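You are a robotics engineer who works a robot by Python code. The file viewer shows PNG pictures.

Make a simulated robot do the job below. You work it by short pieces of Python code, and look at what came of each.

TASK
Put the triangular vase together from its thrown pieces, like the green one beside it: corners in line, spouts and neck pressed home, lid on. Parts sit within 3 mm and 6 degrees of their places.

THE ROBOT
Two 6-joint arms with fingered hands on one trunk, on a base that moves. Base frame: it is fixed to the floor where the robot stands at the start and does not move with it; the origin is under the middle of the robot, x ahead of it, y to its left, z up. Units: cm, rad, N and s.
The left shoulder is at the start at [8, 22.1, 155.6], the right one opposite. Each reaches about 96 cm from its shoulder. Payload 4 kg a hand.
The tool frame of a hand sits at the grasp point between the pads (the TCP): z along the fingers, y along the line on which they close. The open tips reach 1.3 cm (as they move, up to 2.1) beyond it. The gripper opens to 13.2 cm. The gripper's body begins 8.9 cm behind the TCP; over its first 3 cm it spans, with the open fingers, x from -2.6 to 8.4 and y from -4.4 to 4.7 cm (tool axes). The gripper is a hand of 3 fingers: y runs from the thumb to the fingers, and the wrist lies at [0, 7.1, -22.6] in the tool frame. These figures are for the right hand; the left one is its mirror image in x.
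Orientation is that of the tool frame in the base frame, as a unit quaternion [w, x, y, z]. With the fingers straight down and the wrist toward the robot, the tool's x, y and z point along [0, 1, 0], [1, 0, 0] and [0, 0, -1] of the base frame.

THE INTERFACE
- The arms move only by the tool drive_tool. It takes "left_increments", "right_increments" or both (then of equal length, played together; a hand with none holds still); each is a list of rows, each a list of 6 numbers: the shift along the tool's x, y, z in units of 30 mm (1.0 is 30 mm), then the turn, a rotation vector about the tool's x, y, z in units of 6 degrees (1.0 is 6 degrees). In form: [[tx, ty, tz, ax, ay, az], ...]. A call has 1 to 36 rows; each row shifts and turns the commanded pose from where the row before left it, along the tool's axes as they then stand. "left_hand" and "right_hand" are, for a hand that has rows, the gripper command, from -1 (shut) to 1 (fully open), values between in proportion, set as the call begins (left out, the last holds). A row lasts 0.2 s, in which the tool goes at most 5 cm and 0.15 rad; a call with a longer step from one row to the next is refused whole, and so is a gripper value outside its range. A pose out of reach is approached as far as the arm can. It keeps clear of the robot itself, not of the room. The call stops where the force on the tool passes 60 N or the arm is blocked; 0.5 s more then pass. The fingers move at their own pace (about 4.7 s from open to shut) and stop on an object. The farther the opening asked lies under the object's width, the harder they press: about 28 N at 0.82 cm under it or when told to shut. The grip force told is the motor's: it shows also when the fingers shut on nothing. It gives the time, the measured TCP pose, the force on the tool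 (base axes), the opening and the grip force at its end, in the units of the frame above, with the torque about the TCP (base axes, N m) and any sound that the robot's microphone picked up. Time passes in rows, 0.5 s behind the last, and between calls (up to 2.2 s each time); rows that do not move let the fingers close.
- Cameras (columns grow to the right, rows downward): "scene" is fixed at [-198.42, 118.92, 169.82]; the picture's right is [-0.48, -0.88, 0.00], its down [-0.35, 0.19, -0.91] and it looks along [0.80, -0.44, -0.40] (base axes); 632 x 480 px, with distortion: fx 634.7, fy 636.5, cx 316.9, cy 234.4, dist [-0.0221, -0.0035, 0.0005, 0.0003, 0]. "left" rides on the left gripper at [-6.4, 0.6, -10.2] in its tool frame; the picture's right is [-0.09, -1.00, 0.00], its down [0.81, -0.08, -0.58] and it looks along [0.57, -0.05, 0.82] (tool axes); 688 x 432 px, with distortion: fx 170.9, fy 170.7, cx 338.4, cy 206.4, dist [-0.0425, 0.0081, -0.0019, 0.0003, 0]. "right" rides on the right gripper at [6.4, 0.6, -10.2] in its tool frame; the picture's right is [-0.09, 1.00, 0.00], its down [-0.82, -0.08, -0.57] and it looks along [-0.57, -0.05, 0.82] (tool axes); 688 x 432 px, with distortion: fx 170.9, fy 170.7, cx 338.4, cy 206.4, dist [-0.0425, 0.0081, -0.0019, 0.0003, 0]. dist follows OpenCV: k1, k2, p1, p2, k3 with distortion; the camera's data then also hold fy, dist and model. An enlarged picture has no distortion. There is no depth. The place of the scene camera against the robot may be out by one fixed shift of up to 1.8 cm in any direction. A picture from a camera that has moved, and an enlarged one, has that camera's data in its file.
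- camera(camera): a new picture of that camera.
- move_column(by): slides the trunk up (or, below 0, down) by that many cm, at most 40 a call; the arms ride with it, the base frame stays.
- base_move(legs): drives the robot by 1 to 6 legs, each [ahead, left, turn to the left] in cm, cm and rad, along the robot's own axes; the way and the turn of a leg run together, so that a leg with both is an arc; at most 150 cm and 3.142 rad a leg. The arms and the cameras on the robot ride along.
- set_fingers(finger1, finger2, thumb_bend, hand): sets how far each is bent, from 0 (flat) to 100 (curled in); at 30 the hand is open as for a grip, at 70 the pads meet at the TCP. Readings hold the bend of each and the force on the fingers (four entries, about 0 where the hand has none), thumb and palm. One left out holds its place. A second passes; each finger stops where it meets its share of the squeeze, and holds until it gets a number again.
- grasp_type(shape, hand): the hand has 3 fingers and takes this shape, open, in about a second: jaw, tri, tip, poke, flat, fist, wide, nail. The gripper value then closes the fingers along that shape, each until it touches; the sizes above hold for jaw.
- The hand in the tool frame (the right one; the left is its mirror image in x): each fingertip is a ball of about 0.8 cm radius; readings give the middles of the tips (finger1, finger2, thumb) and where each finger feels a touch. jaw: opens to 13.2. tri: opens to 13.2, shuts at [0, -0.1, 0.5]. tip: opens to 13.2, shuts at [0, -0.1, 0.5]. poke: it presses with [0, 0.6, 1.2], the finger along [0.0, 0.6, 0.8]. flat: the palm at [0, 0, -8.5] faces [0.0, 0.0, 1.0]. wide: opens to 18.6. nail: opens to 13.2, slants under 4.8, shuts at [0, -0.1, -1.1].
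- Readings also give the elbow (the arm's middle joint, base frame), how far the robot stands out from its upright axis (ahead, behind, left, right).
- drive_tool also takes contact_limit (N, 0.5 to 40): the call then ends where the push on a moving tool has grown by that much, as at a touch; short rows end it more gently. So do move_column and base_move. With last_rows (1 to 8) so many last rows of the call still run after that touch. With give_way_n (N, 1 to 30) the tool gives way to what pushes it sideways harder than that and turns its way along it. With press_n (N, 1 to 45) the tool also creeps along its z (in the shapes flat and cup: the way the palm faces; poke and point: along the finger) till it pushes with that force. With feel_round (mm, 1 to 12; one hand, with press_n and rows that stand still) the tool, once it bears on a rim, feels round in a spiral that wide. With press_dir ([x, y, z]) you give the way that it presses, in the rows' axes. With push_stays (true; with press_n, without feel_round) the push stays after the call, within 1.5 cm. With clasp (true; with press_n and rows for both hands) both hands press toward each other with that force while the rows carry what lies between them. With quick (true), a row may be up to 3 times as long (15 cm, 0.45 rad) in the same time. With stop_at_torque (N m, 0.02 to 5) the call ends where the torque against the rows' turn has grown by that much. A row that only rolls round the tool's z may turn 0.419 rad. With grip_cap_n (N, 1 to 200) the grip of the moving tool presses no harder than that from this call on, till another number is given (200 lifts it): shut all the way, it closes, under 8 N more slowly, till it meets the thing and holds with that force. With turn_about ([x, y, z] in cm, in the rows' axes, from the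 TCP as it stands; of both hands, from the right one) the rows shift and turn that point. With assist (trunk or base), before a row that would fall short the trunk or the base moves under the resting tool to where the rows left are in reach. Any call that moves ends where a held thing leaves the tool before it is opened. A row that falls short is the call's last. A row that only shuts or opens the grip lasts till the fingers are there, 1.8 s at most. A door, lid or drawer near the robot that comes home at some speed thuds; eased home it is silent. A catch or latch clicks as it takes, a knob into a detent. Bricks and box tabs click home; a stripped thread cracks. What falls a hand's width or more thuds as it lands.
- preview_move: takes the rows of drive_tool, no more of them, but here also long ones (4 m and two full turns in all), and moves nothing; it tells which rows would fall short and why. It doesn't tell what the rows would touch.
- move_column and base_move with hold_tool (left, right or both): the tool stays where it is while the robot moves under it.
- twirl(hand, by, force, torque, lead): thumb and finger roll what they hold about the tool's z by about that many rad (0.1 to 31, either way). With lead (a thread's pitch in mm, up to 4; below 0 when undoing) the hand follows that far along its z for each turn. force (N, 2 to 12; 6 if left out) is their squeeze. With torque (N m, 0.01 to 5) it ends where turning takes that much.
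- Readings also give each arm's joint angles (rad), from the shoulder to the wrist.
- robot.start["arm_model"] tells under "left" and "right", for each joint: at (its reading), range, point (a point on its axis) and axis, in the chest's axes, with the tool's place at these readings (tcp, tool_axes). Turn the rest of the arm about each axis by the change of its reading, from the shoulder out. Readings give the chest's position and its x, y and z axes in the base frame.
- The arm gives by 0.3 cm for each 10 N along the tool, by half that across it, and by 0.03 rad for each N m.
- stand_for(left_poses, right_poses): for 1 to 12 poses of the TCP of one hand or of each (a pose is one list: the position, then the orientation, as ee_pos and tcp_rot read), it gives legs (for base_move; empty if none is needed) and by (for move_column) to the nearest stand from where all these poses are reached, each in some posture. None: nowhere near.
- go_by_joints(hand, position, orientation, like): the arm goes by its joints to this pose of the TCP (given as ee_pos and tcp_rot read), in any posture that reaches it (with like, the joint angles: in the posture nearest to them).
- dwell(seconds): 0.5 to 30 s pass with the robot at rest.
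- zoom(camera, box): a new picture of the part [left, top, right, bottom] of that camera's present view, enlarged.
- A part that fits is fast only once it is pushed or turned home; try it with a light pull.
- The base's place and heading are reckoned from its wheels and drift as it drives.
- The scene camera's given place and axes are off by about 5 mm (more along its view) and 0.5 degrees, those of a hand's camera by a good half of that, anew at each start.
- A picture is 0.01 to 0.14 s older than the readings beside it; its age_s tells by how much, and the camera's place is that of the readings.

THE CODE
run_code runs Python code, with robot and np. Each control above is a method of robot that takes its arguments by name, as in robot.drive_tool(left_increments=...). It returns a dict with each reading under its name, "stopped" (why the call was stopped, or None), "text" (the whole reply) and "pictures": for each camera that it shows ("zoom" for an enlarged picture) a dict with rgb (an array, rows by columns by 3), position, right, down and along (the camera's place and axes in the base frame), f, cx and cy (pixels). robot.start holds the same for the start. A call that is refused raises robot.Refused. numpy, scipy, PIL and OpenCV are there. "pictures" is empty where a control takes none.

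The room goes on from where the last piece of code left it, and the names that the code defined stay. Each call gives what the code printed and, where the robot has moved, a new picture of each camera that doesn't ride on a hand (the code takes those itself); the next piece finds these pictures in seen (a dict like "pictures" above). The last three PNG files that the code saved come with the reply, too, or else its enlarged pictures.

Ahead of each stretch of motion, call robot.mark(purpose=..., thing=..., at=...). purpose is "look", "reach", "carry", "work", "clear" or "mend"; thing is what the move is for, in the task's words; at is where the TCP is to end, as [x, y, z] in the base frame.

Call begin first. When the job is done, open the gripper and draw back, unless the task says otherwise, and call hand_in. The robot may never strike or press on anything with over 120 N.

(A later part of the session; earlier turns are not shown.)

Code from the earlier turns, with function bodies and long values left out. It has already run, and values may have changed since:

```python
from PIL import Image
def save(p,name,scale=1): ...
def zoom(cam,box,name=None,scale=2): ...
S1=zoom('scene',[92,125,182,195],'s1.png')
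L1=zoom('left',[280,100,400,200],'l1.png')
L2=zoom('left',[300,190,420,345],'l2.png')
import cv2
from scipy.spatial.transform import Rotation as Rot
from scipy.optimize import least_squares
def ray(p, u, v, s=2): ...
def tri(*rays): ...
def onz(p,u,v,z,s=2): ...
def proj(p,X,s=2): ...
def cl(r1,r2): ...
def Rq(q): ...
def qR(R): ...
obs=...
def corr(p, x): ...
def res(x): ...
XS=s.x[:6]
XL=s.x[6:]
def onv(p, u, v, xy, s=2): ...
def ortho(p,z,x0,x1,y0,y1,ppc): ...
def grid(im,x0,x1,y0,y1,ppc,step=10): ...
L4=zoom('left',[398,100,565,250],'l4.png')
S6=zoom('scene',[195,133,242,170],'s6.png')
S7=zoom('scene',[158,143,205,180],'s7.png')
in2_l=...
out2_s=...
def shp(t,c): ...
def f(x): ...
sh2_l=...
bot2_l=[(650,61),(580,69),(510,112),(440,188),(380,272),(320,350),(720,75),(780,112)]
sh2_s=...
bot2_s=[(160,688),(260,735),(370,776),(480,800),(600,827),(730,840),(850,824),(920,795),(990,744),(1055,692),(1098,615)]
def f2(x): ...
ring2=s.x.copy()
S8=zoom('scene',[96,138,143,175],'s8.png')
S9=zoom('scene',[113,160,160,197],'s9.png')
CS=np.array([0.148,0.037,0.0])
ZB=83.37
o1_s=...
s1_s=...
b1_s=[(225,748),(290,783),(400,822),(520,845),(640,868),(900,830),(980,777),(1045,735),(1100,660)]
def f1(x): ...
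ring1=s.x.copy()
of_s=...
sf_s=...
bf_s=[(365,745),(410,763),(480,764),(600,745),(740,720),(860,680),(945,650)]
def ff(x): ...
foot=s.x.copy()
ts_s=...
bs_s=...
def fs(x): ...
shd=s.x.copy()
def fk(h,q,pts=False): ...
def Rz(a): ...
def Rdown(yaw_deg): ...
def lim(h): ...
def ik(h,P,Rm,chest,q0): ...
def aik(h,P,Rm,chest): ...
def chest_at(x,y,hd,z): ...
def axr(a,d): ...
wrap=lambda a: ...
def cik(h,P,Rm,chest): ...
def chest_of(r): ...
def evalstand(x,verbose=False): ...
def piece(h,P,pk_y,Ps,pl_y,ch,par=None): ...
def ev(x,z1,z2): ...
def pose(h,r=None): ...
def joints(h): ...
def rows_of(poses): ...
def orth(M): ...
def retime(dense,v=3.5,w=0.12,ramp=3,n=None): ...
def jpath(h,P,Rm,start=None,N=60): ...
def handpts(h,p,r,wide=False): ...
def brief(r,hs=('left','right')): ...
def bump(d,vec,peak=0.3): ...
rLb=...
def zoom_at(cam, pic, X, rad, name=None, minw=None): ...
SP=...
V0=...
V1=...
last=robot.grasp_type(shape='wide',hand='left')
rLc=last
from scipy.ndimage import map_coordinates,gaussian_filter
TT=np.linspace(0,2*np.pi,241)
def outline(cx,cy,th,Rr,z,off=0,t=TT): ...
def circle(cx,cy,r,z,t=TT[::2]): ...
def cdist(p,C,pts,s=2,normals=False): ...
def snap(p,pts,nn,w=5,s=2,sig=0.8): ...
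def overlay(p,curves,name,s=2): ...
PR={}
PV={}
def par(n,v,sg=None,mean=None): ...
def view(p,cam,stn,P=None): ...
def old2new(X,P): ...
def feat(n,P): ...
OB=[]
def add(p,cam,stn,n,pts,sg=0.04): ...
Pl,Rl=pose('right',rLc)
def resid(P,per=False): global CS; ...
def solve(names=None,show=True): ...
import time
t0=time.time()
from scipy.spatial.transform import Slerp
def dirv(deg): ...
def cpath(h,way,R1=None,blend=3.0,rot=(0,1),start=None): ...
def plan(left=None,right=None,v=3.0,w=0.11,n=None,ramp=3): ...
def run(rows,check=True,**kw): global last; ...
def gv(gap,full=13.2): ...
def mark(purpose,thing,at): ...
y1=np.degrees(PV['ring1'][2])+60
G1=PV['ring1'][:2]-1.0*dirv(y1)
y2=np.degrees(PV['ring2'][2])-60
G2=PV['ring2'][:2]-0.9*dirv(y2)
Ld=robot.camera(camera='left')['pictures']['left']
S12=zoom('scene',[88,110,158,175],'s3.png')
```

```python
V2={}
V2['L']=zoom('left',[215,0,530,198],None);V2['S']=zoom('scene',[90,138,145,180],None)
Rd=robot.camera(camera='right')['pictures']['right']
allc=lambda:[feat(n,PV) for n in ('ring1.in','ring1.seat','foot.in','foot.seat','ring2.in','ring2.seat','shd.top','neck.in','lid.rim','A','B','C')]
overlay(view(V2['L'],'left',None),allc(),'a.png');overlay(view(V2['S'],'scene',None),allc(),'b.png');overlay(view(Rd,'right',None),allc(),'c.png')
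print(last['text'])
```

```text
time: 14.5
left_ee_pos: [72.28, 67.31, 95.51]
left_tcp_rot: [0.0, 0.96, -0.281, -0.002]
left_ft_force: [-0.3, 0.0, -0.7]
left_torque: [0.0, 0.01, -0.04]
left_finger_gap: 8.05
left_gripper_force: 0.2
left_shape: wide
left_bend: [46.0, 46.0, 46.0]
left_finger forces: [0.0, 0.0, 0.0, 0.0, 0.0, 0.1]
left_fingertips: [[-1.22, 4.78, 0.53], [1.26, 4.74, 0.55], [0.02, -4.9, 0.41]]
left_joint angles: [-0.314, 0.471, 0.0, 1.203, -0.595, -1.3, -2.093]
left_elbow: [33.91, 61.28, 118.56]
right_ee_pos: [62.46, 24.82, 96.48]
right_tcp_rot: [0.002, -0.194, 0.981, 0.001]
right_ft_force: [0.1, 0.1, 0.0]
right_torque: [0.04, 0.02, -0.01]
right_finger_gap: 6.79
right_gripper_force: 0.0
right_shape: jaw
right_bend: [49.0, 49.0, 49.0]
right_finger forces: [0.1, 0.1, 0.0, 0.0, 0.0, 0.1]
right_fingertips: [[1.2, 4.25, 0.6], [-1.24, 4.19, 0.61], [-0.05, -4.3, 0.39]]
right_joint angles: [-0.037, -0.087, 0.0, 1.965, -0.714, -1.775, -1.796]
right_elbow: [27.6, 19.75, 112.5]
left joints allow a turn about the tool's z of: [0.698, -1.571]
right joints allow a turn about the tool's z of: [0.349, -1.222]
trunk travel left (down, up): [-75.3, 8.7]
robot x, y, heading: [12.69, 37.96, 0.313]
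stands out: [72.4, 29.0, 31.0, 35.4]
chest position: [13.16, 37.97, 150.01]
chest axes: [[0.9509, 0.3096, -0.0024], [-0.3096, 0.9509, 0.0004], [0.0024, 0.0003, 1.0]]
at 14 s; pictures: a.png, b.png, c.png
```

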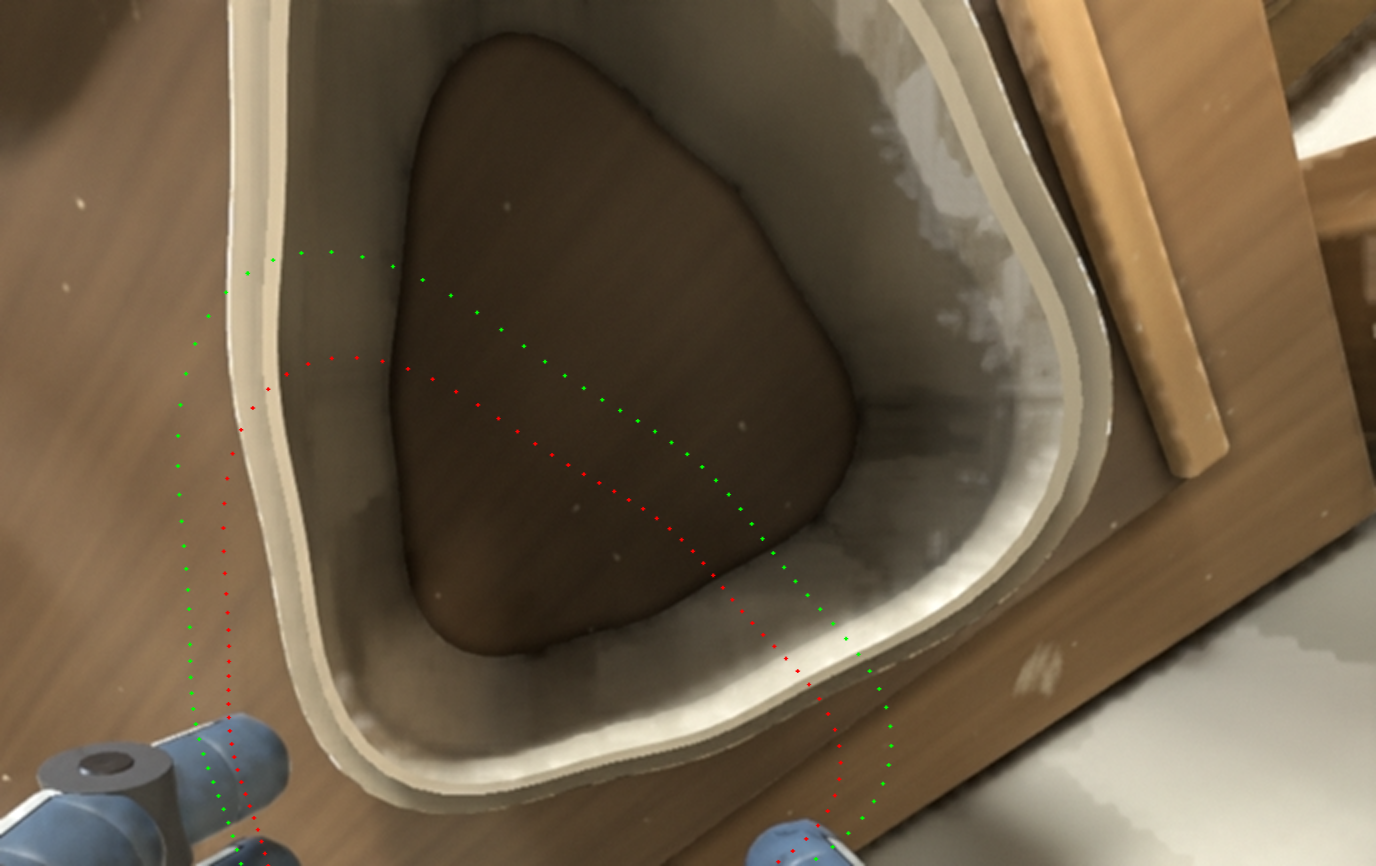

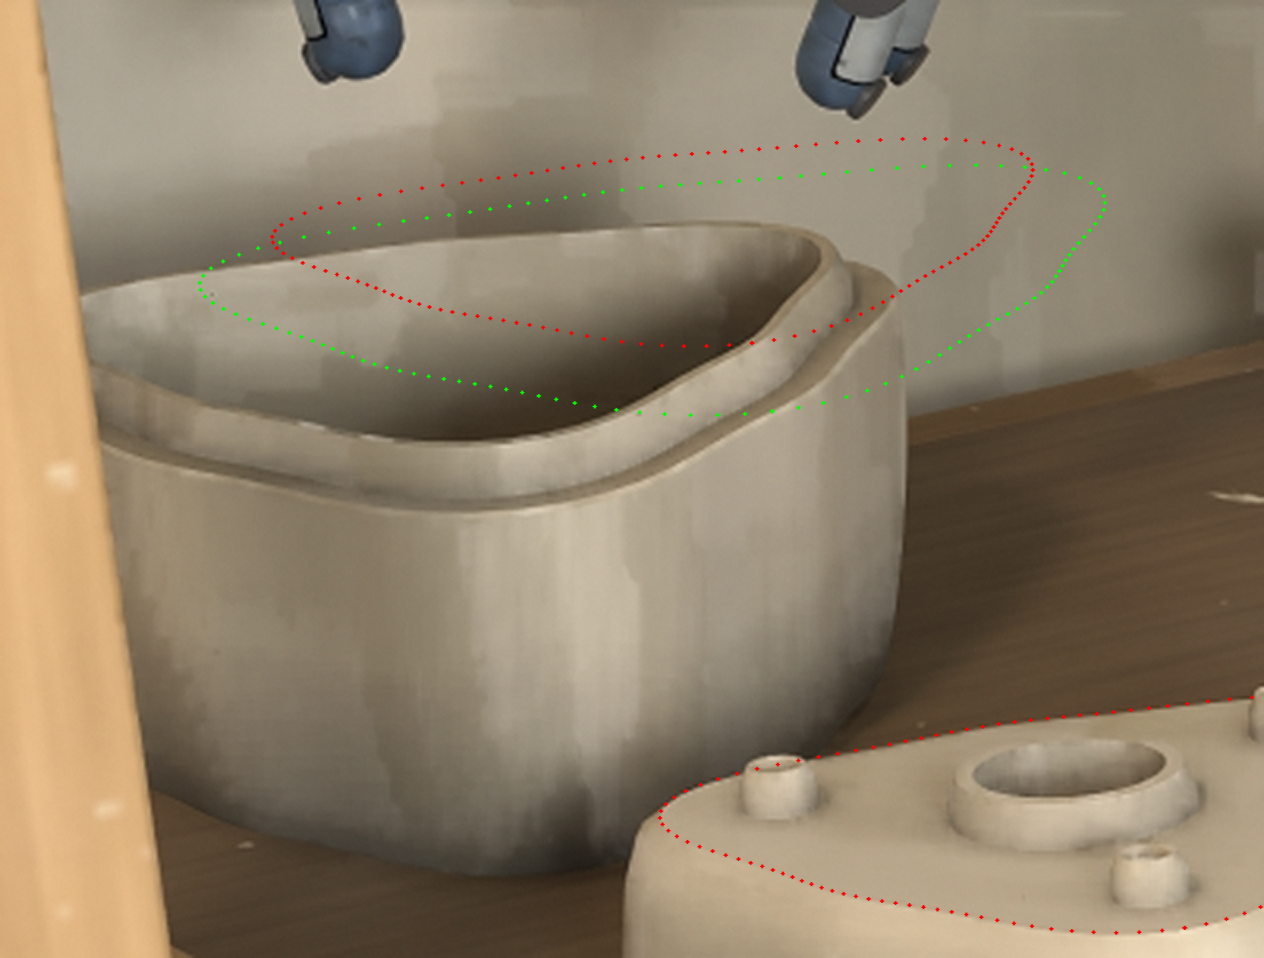

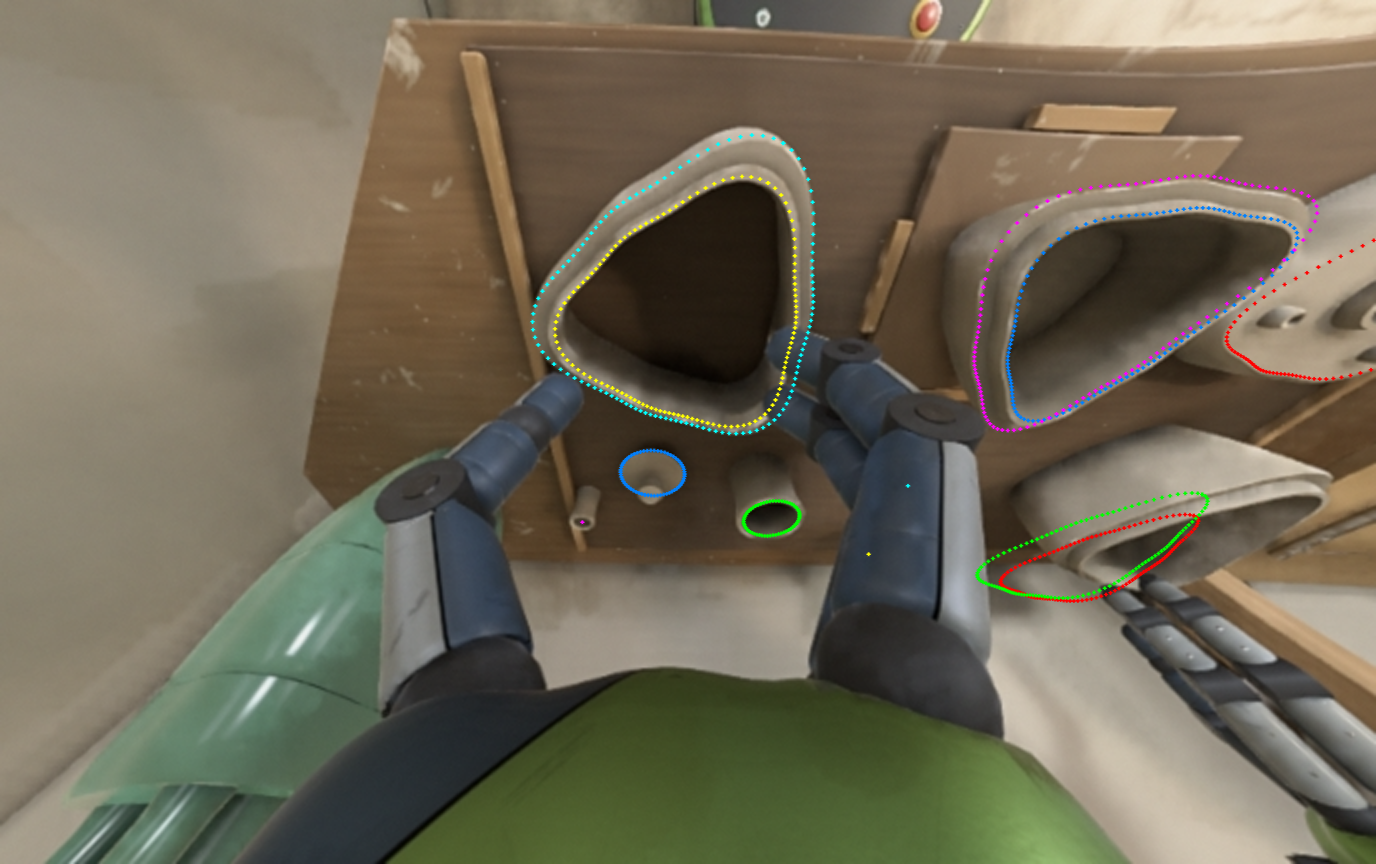

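```python
def local(o,f,P):
    # curve of a piece in its own frame (origin: bottom centre, x: a corner)
    Q=dict(P);Q[o]=np.zeros(3);Q['zb']=np.zeros(1);Q['zf']=np.zeros(1)
    if f=='ibot': return outline(0,0,0,P['ib'+o][0],0)
    return feat(o+'.'+f,Q)
def place(C,x): # x: cx,cy,th,z,tiltx,tilty
    return C@(Rot.from_rotvec([x[4],x[5],0]).as_matrix()@Rz(x[2])).T+[x[0],x[1],x[3]]
def inst(name,o,f):
    def fn(P):
        x=P[name]
        if len(x)==3: x=np.r_[x,P['zb'],0,0]
        return place(local(o,f,P),x)
    fn.__name__=name+'.'+f
    return fn
def resnap(obl,w=4):
    for o in obl:
        if o[4].ndim==2:
            q=view(*o[:3]);C=o[3](PV) if callable(o[3]) else feat(o[3],PV);o[4]=snap(o[0],o[4],cdist(q,C,o[4],normals=True),w=w)[0]
def subsolve(obl,names,show=True):
    global OB
    keep=OB;OB=obl
    try:
        solve(names,show)
        if show: print('rms',[round(float(np.sqrt((r**2).mean())),3) for r in resid(PV,True)])
    finally: OB=keep
par('ring1b',[68,71,3.09]);par('ibring1',5.9);k0=len(OB)
add(V2['L'],'left','n2',inst('ring1b','ring1','in'),[(290,20),(287,150),(280,280),(279,380),(297,490),(314,600),(330,680),(370,750),(430,782),(500,782),(600,755),(700,727),(800,675),(900,622),(990,560),(1045,485),(1063,400),(1050,310),(1005,235),(962,140),(915,40)])
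add(V2['L'],'left','n2',inst('ring1b','ring1','seat'),[(228,20),(229,180),(227,330),(250,480),(275,600),(295,700),(340,772),(420,811),(1108,435),(1100,310),(1040,180),(985,50)])
add(V2['L'],'left','n2',inst('ring1b','ring1','ibot'),[(520,33),(460,57),(422,130),(403,260),(390,400),(402,520),(420,610),(490,656),(650,618),(760,556),(850,470),(850,380),(790,270),(690,150),(600,70)],0.08)
add(V2['S'],'scene',None,inst('ring1b','ring1','out'),[(100,290),(200,271),(400,243),(560,231),(720,221),(800,229),(838,255),(480,447),(560,435)],.06)
add(V2['S'],'scene',None,inst('ring1b','ring1','seat'),[(110,448),(220,478),(340,504),(460,515),(570,502),(680,460),(780,410),(850,340),(895,292)],.06)
subsolve(OB[k0:],['ring1b','ibring1','n2'],False);resnap(OB[k0:]);subsolve(OB[k0:],['ring1b','ibring1','n2'])
def totool(h,pic,cam,u,v,x):
    P,Rm=pose(h);o,d=ray(view(pic,cam,None),u,v);o=Rm.T@(o-P);d=Rm.T@d;return o+d*(x-o[0])/d[0]
for n,u,v,x in [('pip',687,281,-2.15),('dip',701,398,-2.15),('tip',687,457,-1.2),('tpip',296,257,-1.2),('tdip',349,365,0),('ttip',374,435,0),('mcp',580,135,-1.2),('tmcp',388,125,0)]: print(n,totool('left',S12,'scene',u,v,x))
for n,u,v,x in [('pip',387,416,-2.15),('dip',470,349,-2.15),('tpip',923,490,-1.2)]: print(n,totool('left',Ld,'left',u,v,x))
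# depth of the lip's inner face
q=view(V1['R_ring2'],'right','n1');cx,cy,th=PV['ring2']
for dz in (1.4,1.7,2.0): print(dz,cdist(q,outline(cx,cy,th,5.71,PV['zb'][0]+7.39-dz),[(358,400),(375,340),(430,240),(470,175),(380,480),(440,555),(620,670)]))
```

```text
ring1b [67.7082, 71.6649, 3.0646] +- [0.051 0.035 0.004]
ibring1 [5.9692] +- [0.02]
n2 [-0.0002, 0.0015, 0.0014, 0.1231, 0.1509, 0.0368] +- [0.002 0.002 0.002 0.046 0.048 0.033]
rms [0.051, 0.016, 0.02, 0.029, 0.06]
pip [-2.15   5.675 -4.955]
dip [-2.15   5.686 -1.564]
tip [-1.2    4.702  0.444]
tpip [-1.2   -6.059 -5.118]
tdip [ 0.    -5.436 -1.676]
ttip [ 0.    -4.967  0.375]
mcp [-1.2    2.691 -8.845]
tmcp [-0.    -3.367 -8.705]
pip [-2.15   5.947 -4.847]
dip [-2.15   5.816 -1.609]
tpip [-1.2   -5.923 -5.03 ]
1.4 [0.059 0.063 0.077 0.081 0.005 0.027 0.032]
1.7 [0.335 0.321 0.334 0.314 0.255 0.226 0.202]
2.0 [0.617 0.58  0.593 0.55  0.506 0.425 0.372]
at 14 s; pictures: none, as the robot has not moved
```

```python
y1=np.degrees(PV['ring1b'][2])+60;G1=PV['ring1b'][:2]-1.05*dirv(y1)
mark('reach','lower ring of the vase',np.r_[G1,88.45]);print(G1,y1)
run(plan(left=cpath('left',[np.r_[G1,95.2],np.r_[G1,93.6]],Rdown(y1),blend=2),n=7),left_hand=gv(5.5,18.6))
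Le=robot.camera(camera='left')['pictures']['left']
r1c=lambda n:[inst(n,'ring1',f)(PV) for f in ('in','seat','ibot')]
overlay(view(Le,'left',None),r1c('ring1b'),'a.png')
```

```text
[68.302 72.531] 235.5861156317064
left 7 rows; min margin 0.71 max joint step 0.05
t 16.3 stopped None
  left [68.43 72.67 93.59] yaw 235.56 z [ 0.003  0.001 -1.   ] F [-0.7, 0.7, -0.3] T [0.04, -0.03, 0.01] gap 5.5 grip 0.0 
     q [-0.208  0.351  1.332 -0.546 -1.229 -2.211] tips [[-1.17, 3.48, 0.5], [1.19, 3.48, 0.48], [0.03, -3.71, 0.35]] ff [0.0, 0.1, 0.0, 0.0, 0.1, 0.0]
  extra {"left joints allow a turn about the tool's z of": [0.524, -5.411]}
at 16 s; pictures: scene, a.png
```

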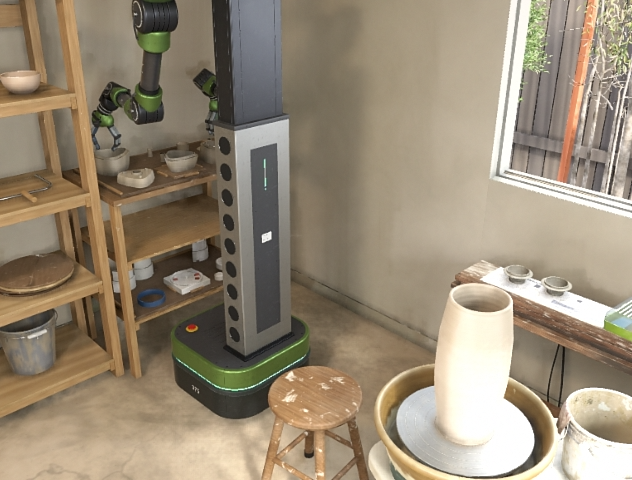

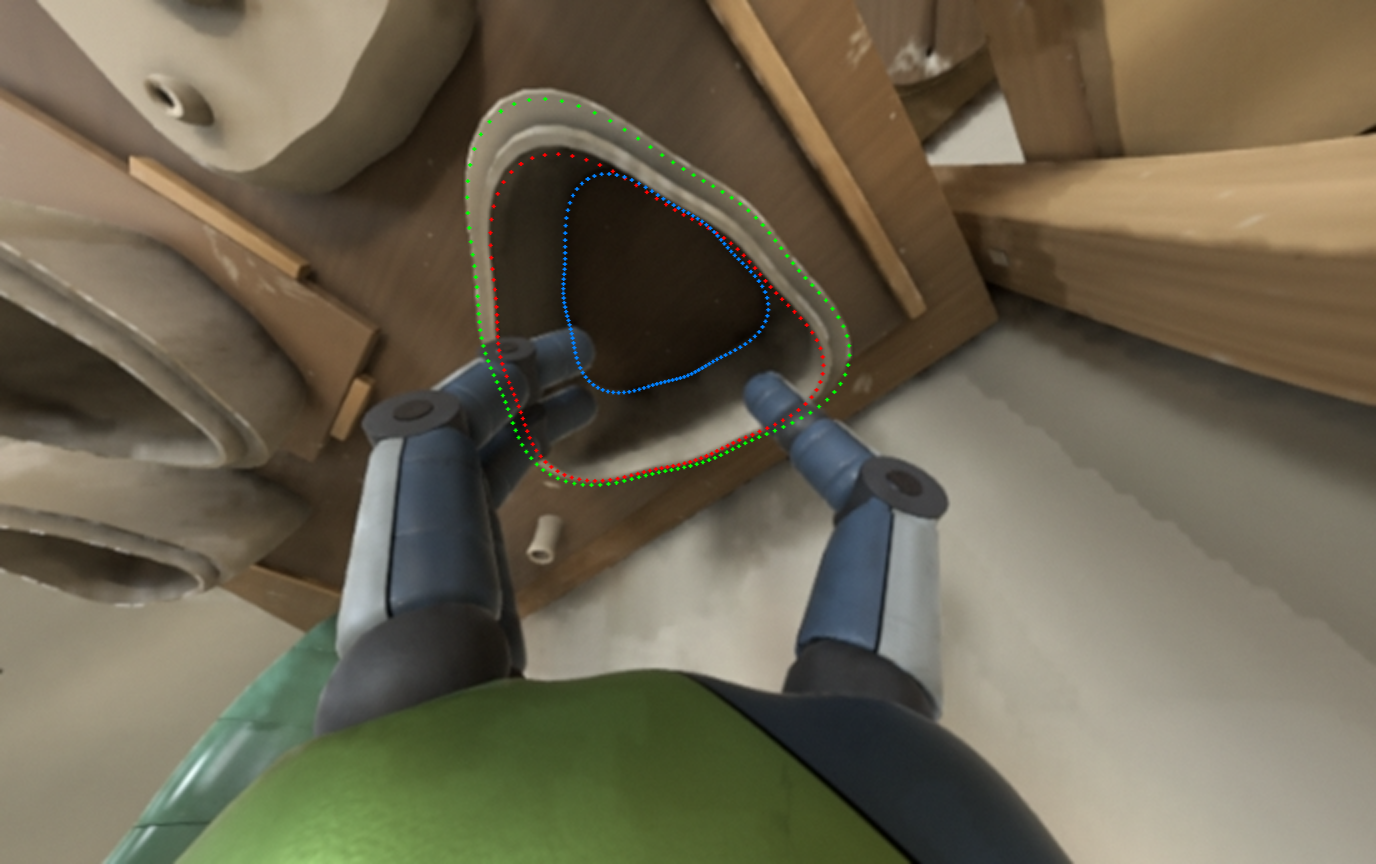

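```python
V2['L2']=zoom('left',[190,35,470,255])
def hold(h,n,**kw):
    return run({h+'_increments':[[0.0]*6]*n},check=False,**kw)
run(plan(left=cpath('left',[np.r_[G1,88.45]],Rdown(y1)),n=6))
if last['stopped'] is None and max(last['left_finger forces'])<1:
    hold('left',6,left_hand=gv(8.5,18.6));print(last['text'].split('right_ee')[0])
Lf=robot.camera(camera='left')['pictures']['left']
overlay(view(Lf,'left',None),r1c('ring1b'),'a.png');S13=zoom('scene',[85,128,145,180],'b.png')
```

```text
left 6 rows; min margin 0.78 max joint step 0.04
t 17.9 stopped None
  left [68.14 72.49 88.41] yaw 235.67 z [ 0.001  0.002 -1.   ] F [1.5, 0.1, 0.5] T [-0.02, 0.02, -0.01] gap 5.5 grip 0.0 
     q [-0.211  0.358  1.171 -0.583 -1.103 -2.121] tips [[-1.17, 3.48, 0.5], [1.19, 3.48, 0.48], [0.03, -3.71, 0.35]] ff [0.0, 0.0, 0.0, 0.0, 0.0, 0.0]
  extra {"left joints allow a turn about the tool's z of": [0.524, -1.396]}
t 20.6 stopped None
  left [68.19 72.48 88.43] yaw 235.34 z [ 0.003  0.003 -1.   ] F [1.4, -0.6, 0.2] T [0.09, -0.01, -0.11] gap 8.27 grip 0.1 
     q [-0.211  0.356  1.173 -0.585 -1.1   -2.121] tips [[-1.18, 4.73, 0.63], [1.17, 4.75, 0.63], [0.04, -4.91, 0.43]] ff [14.5, 15.2, 0.0, 0.0, 29.4, 0.1]
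  extra {'left_mean force': [0.8, -0.14, -0.26], 'left_touch': [[-1.33, 6.6, -2.93], [1.25, 6.57, -2.92], [-0.33, -6.39, -2.75]], 'right_mean force': [0.0, 0.18, -0.25], "left joints allow a turn about the tool's z of": [0.524, -1.396]}
time: 20.6
left_ee_pos: [68.19, 72.48, 88.43]
left_tcp_rot: [-0.002, 0.955, -0.298, 0.001]
left_ft_force: [1.4, -0.6, 0.2]
left_mean force: [0.8, -0.14, -0.26]
left_torque: [0.09, -0.01, -0.11]
left_finger_gap: 8.27
left_gripper_force: 0.1
left_shape: wide
left_bend: [46.0, 46.0, 44.0]
left_finger forces: [14.5, 15.2, 0.0, 0.0, 29.4, 0.1]
left_fingertips: [[-1.18, 4.73, 0.63], [1.17, 4.75, 0.63], [0.04, -4.91, 0.43]]
left_touch: [[-1.33, 6.6, -2.93], [1.25, 6.57, -2.92], [-0.33, -6.39, -2.75]]
left_joint angles: [-0.211, 0.356, 0.0, 1.173, -0.585, -1.1, -2.121]
left_elbow: [30.19, 62.88, 116.25]
at 21 s; pictures: scene, a.png, b.png
```

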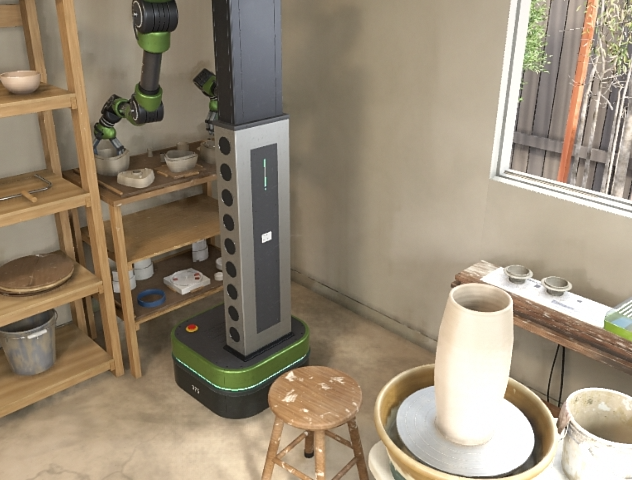

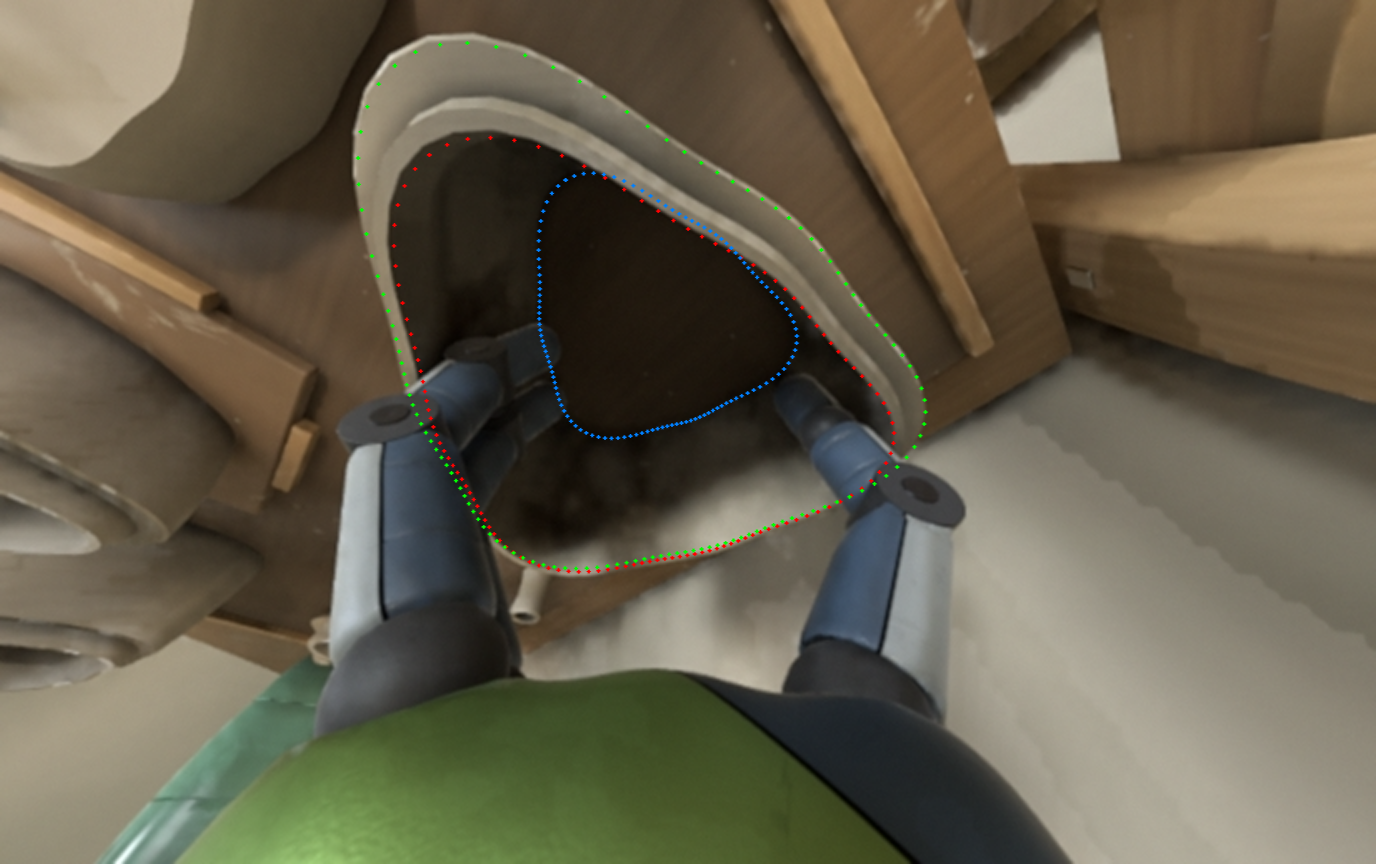

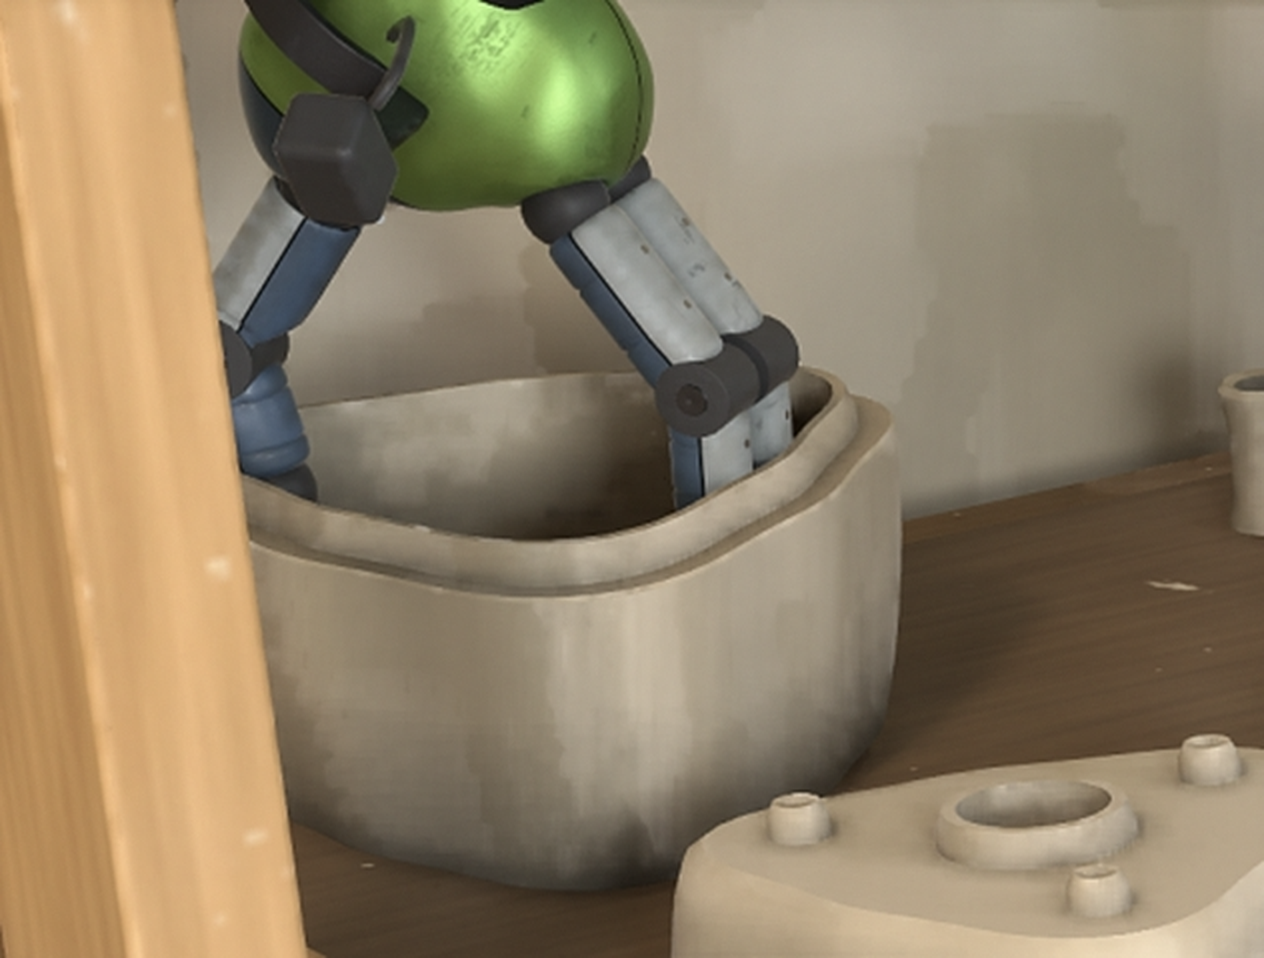

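```python
F=PV['foot'][:2];THF=np.degrees(PV['foot'][2])
mark('carry','lower ring of the vase',np.r_[F-1.05*dirv(THF+60),94.7])
p,Rm=pose('left');rows=plan(left=cpath('left',[p+[0,0,2.5]]),n=5);run(rows)
print(last.get('left_touch'))
Lg=robot.camera(camera='left')['pictures']['left']
par('ring1c',np.r_[PV['ring1b'],PV['zb']+2.5,0,0])
overlay(view(Lg,'left',None),r1c('ring1c'),'a.png');S13=zoom('scene',[85,128,145,180]);overlay(view(S13,'scene',None),[inst('ring1c','ring1',f)(PV) for f in ('out','seat','bot')],'b.png')
```

```text
left 5 rows; min margin 0.81 max joint step 0.03
t 22.2 stopped None
  left [68.27 72.66 90.72] yaw 235.67 z [ 0.005  0.003 -1.   ] F [1.2, 0.2, -5.8] T [0.05, -0.02, -0.01] gap 7.98 grip 0.0 
     q [-0.211  0.347  1.257 -0.565 -1.164 -2.164] tips [[-1.15, 4.77, 0.56], [1.17, 4.75, 0.63], [0.0, -4.82, 0.39]] ff [21.6, 20.5, 0.0, 0.1, 44.7, 0.0]
  extra {'left_touch': [[-1.35, 6.58, -2.88], [1.35, 6.6, -2.85], [-0.13, -6.37, -2.78]], "left joints allow a turn about the tool's z of": [0.524, -1.92]}
[[-1.35, 6.58, -2.88], [1.35, 6.6, -2.85], [-0.13, -6.37, -2.78]]
at 22 s; pictures: scene, a.png, b.png
```

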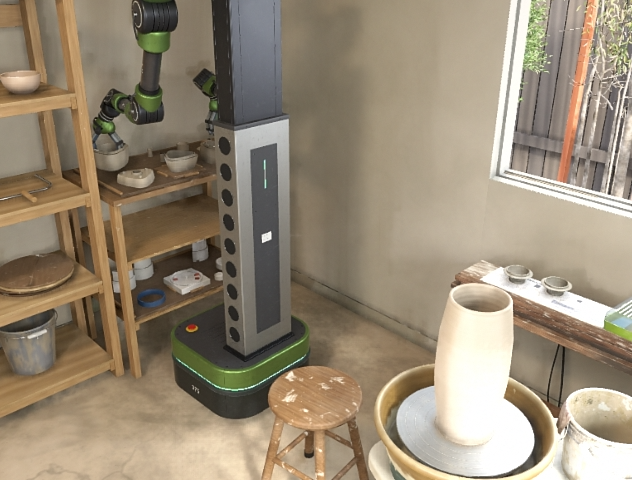

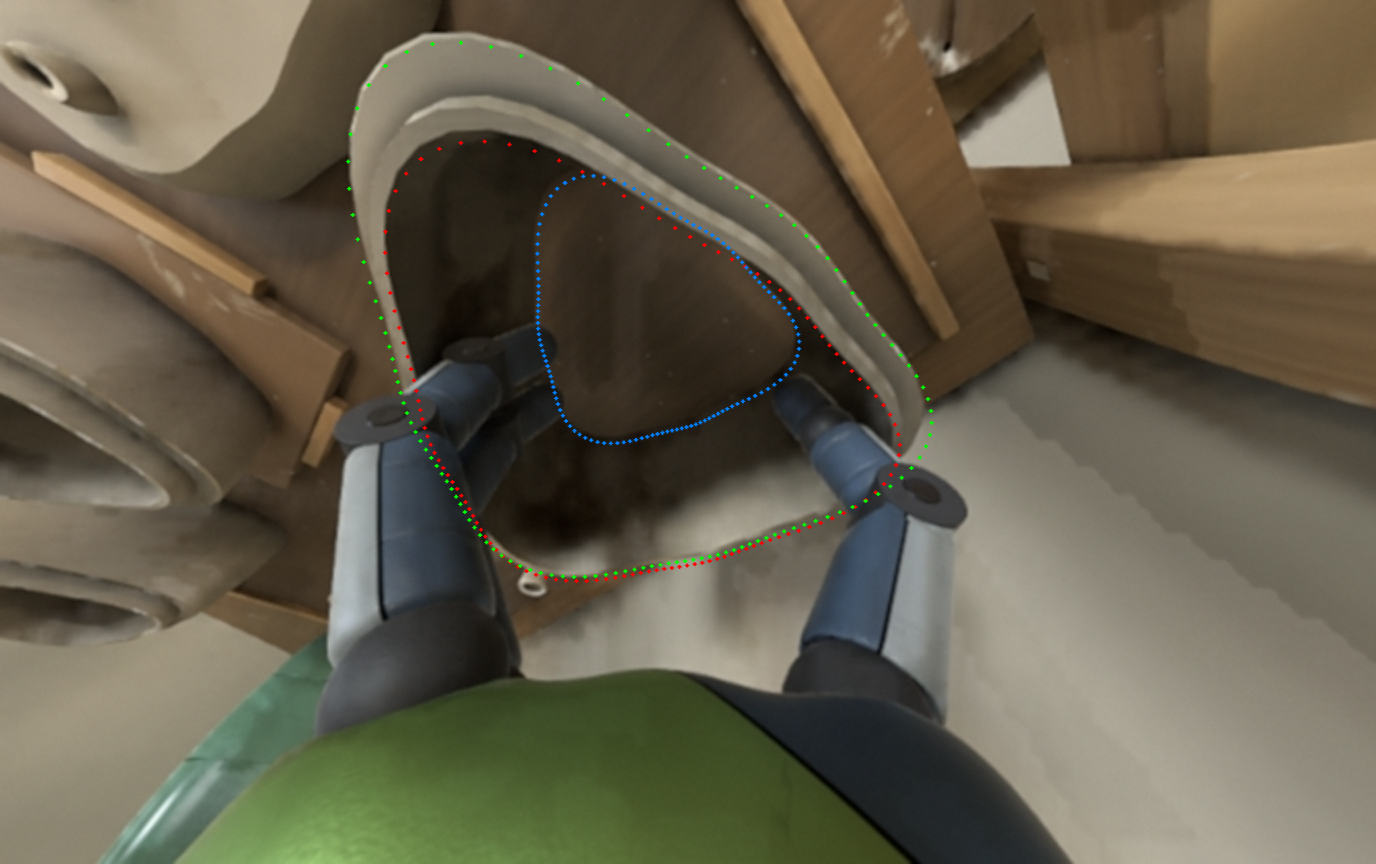

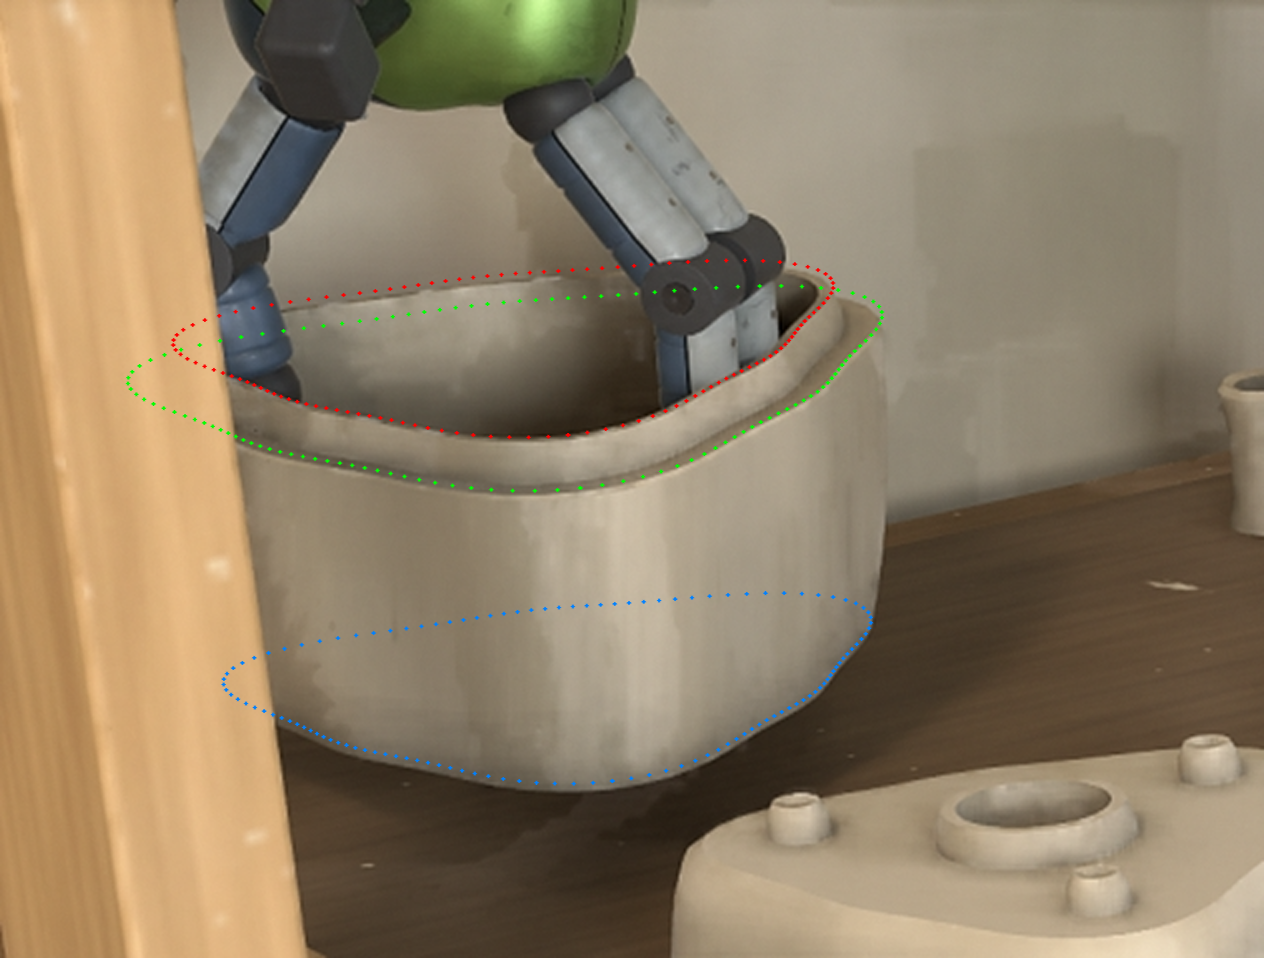

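```python
p,Rm=pose('left');T1=F-1.0*dirv(THF+60)
rows=plan(left=cpath('left',[[p[0],p[1],98.6],np.r_[T1,98.6],np.r_[T1,96.9]],Rdown(THF+60),blend=[5,3],rot=(.12,.92)),v=2.4,w=.08);run(rows)
print(last.get('left_touch'))
def predict_held(h,off_y,dz,dth=-60):
    p,Rm=pose(h);yaw=np.degrees(np.arctan2(Rm[1,1],Rm[0,1]));c=p+Rm@[0,off_y,dz];return np.r_[c[:2],np.radians(yaw+dth)%(2*np.pi),c[2],0,0]
par('ring1c',predict_held('left',1.0,5.0))
Lh=zoom('left',[165,10,480,300]);Sh=zoom('scene',[150,125,212,178]);Rh=robot.camera(camera='right')['pictures']['right']
overlay(view(Lh,'left',None),r1c('ring1c')+[feat('foot.in',PV)],'a.png');overlay(view(Sh,'scene',None),[inst('ring1c','ring1',f)(PV) for f in ('out','seat','bot')]+[feat('foot.seat',PV)],'b.png')
Rh=zoom('right',[440,50,688,290]);overlay(view(Rh,'right',None),[inst('ring1c','ring1',f)(PV) for f in ('out','seat','bot')]+[feat('foot.seat',PV)],'c.png')
```

```text
left 19 rows; min margin 0.50 max joint step 0.08
t 26.6 stopped None
  left [55.87 46.17 97.06] yaw 195.37 z [-0.004 -0.005 -1.   ] F [-0.8, -0.5, -4.8] T [0.0, -0.05, -0.02] gap 8.18 grip 0.0 
     q [-0.761  0.047  1.838 -0.442 -1.342 -2.447] tips [[-1.2, 5.03, 0.52], [1.18, 5.07, 0.44], [-0.04, -4.66, 0.41]] ff [27.5, 27.2, 0.1, 0.0, 57.1, 0.0]
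  extra {'left_touch': [[-1.25, 6.75, -3.0], [1.32, 6.69, -3.02], [-0.05, -6.3, -2.73]], "left joints allow a turn about the tool's z of": [0.349, -1.047]}
[[-1.25, 6.75, -3.0], [1.32, 6.69, -3.02], [-0.05, -6.3, -2.73]]
at 27 s; pictures: scene, a.png, b.png, c.png
```

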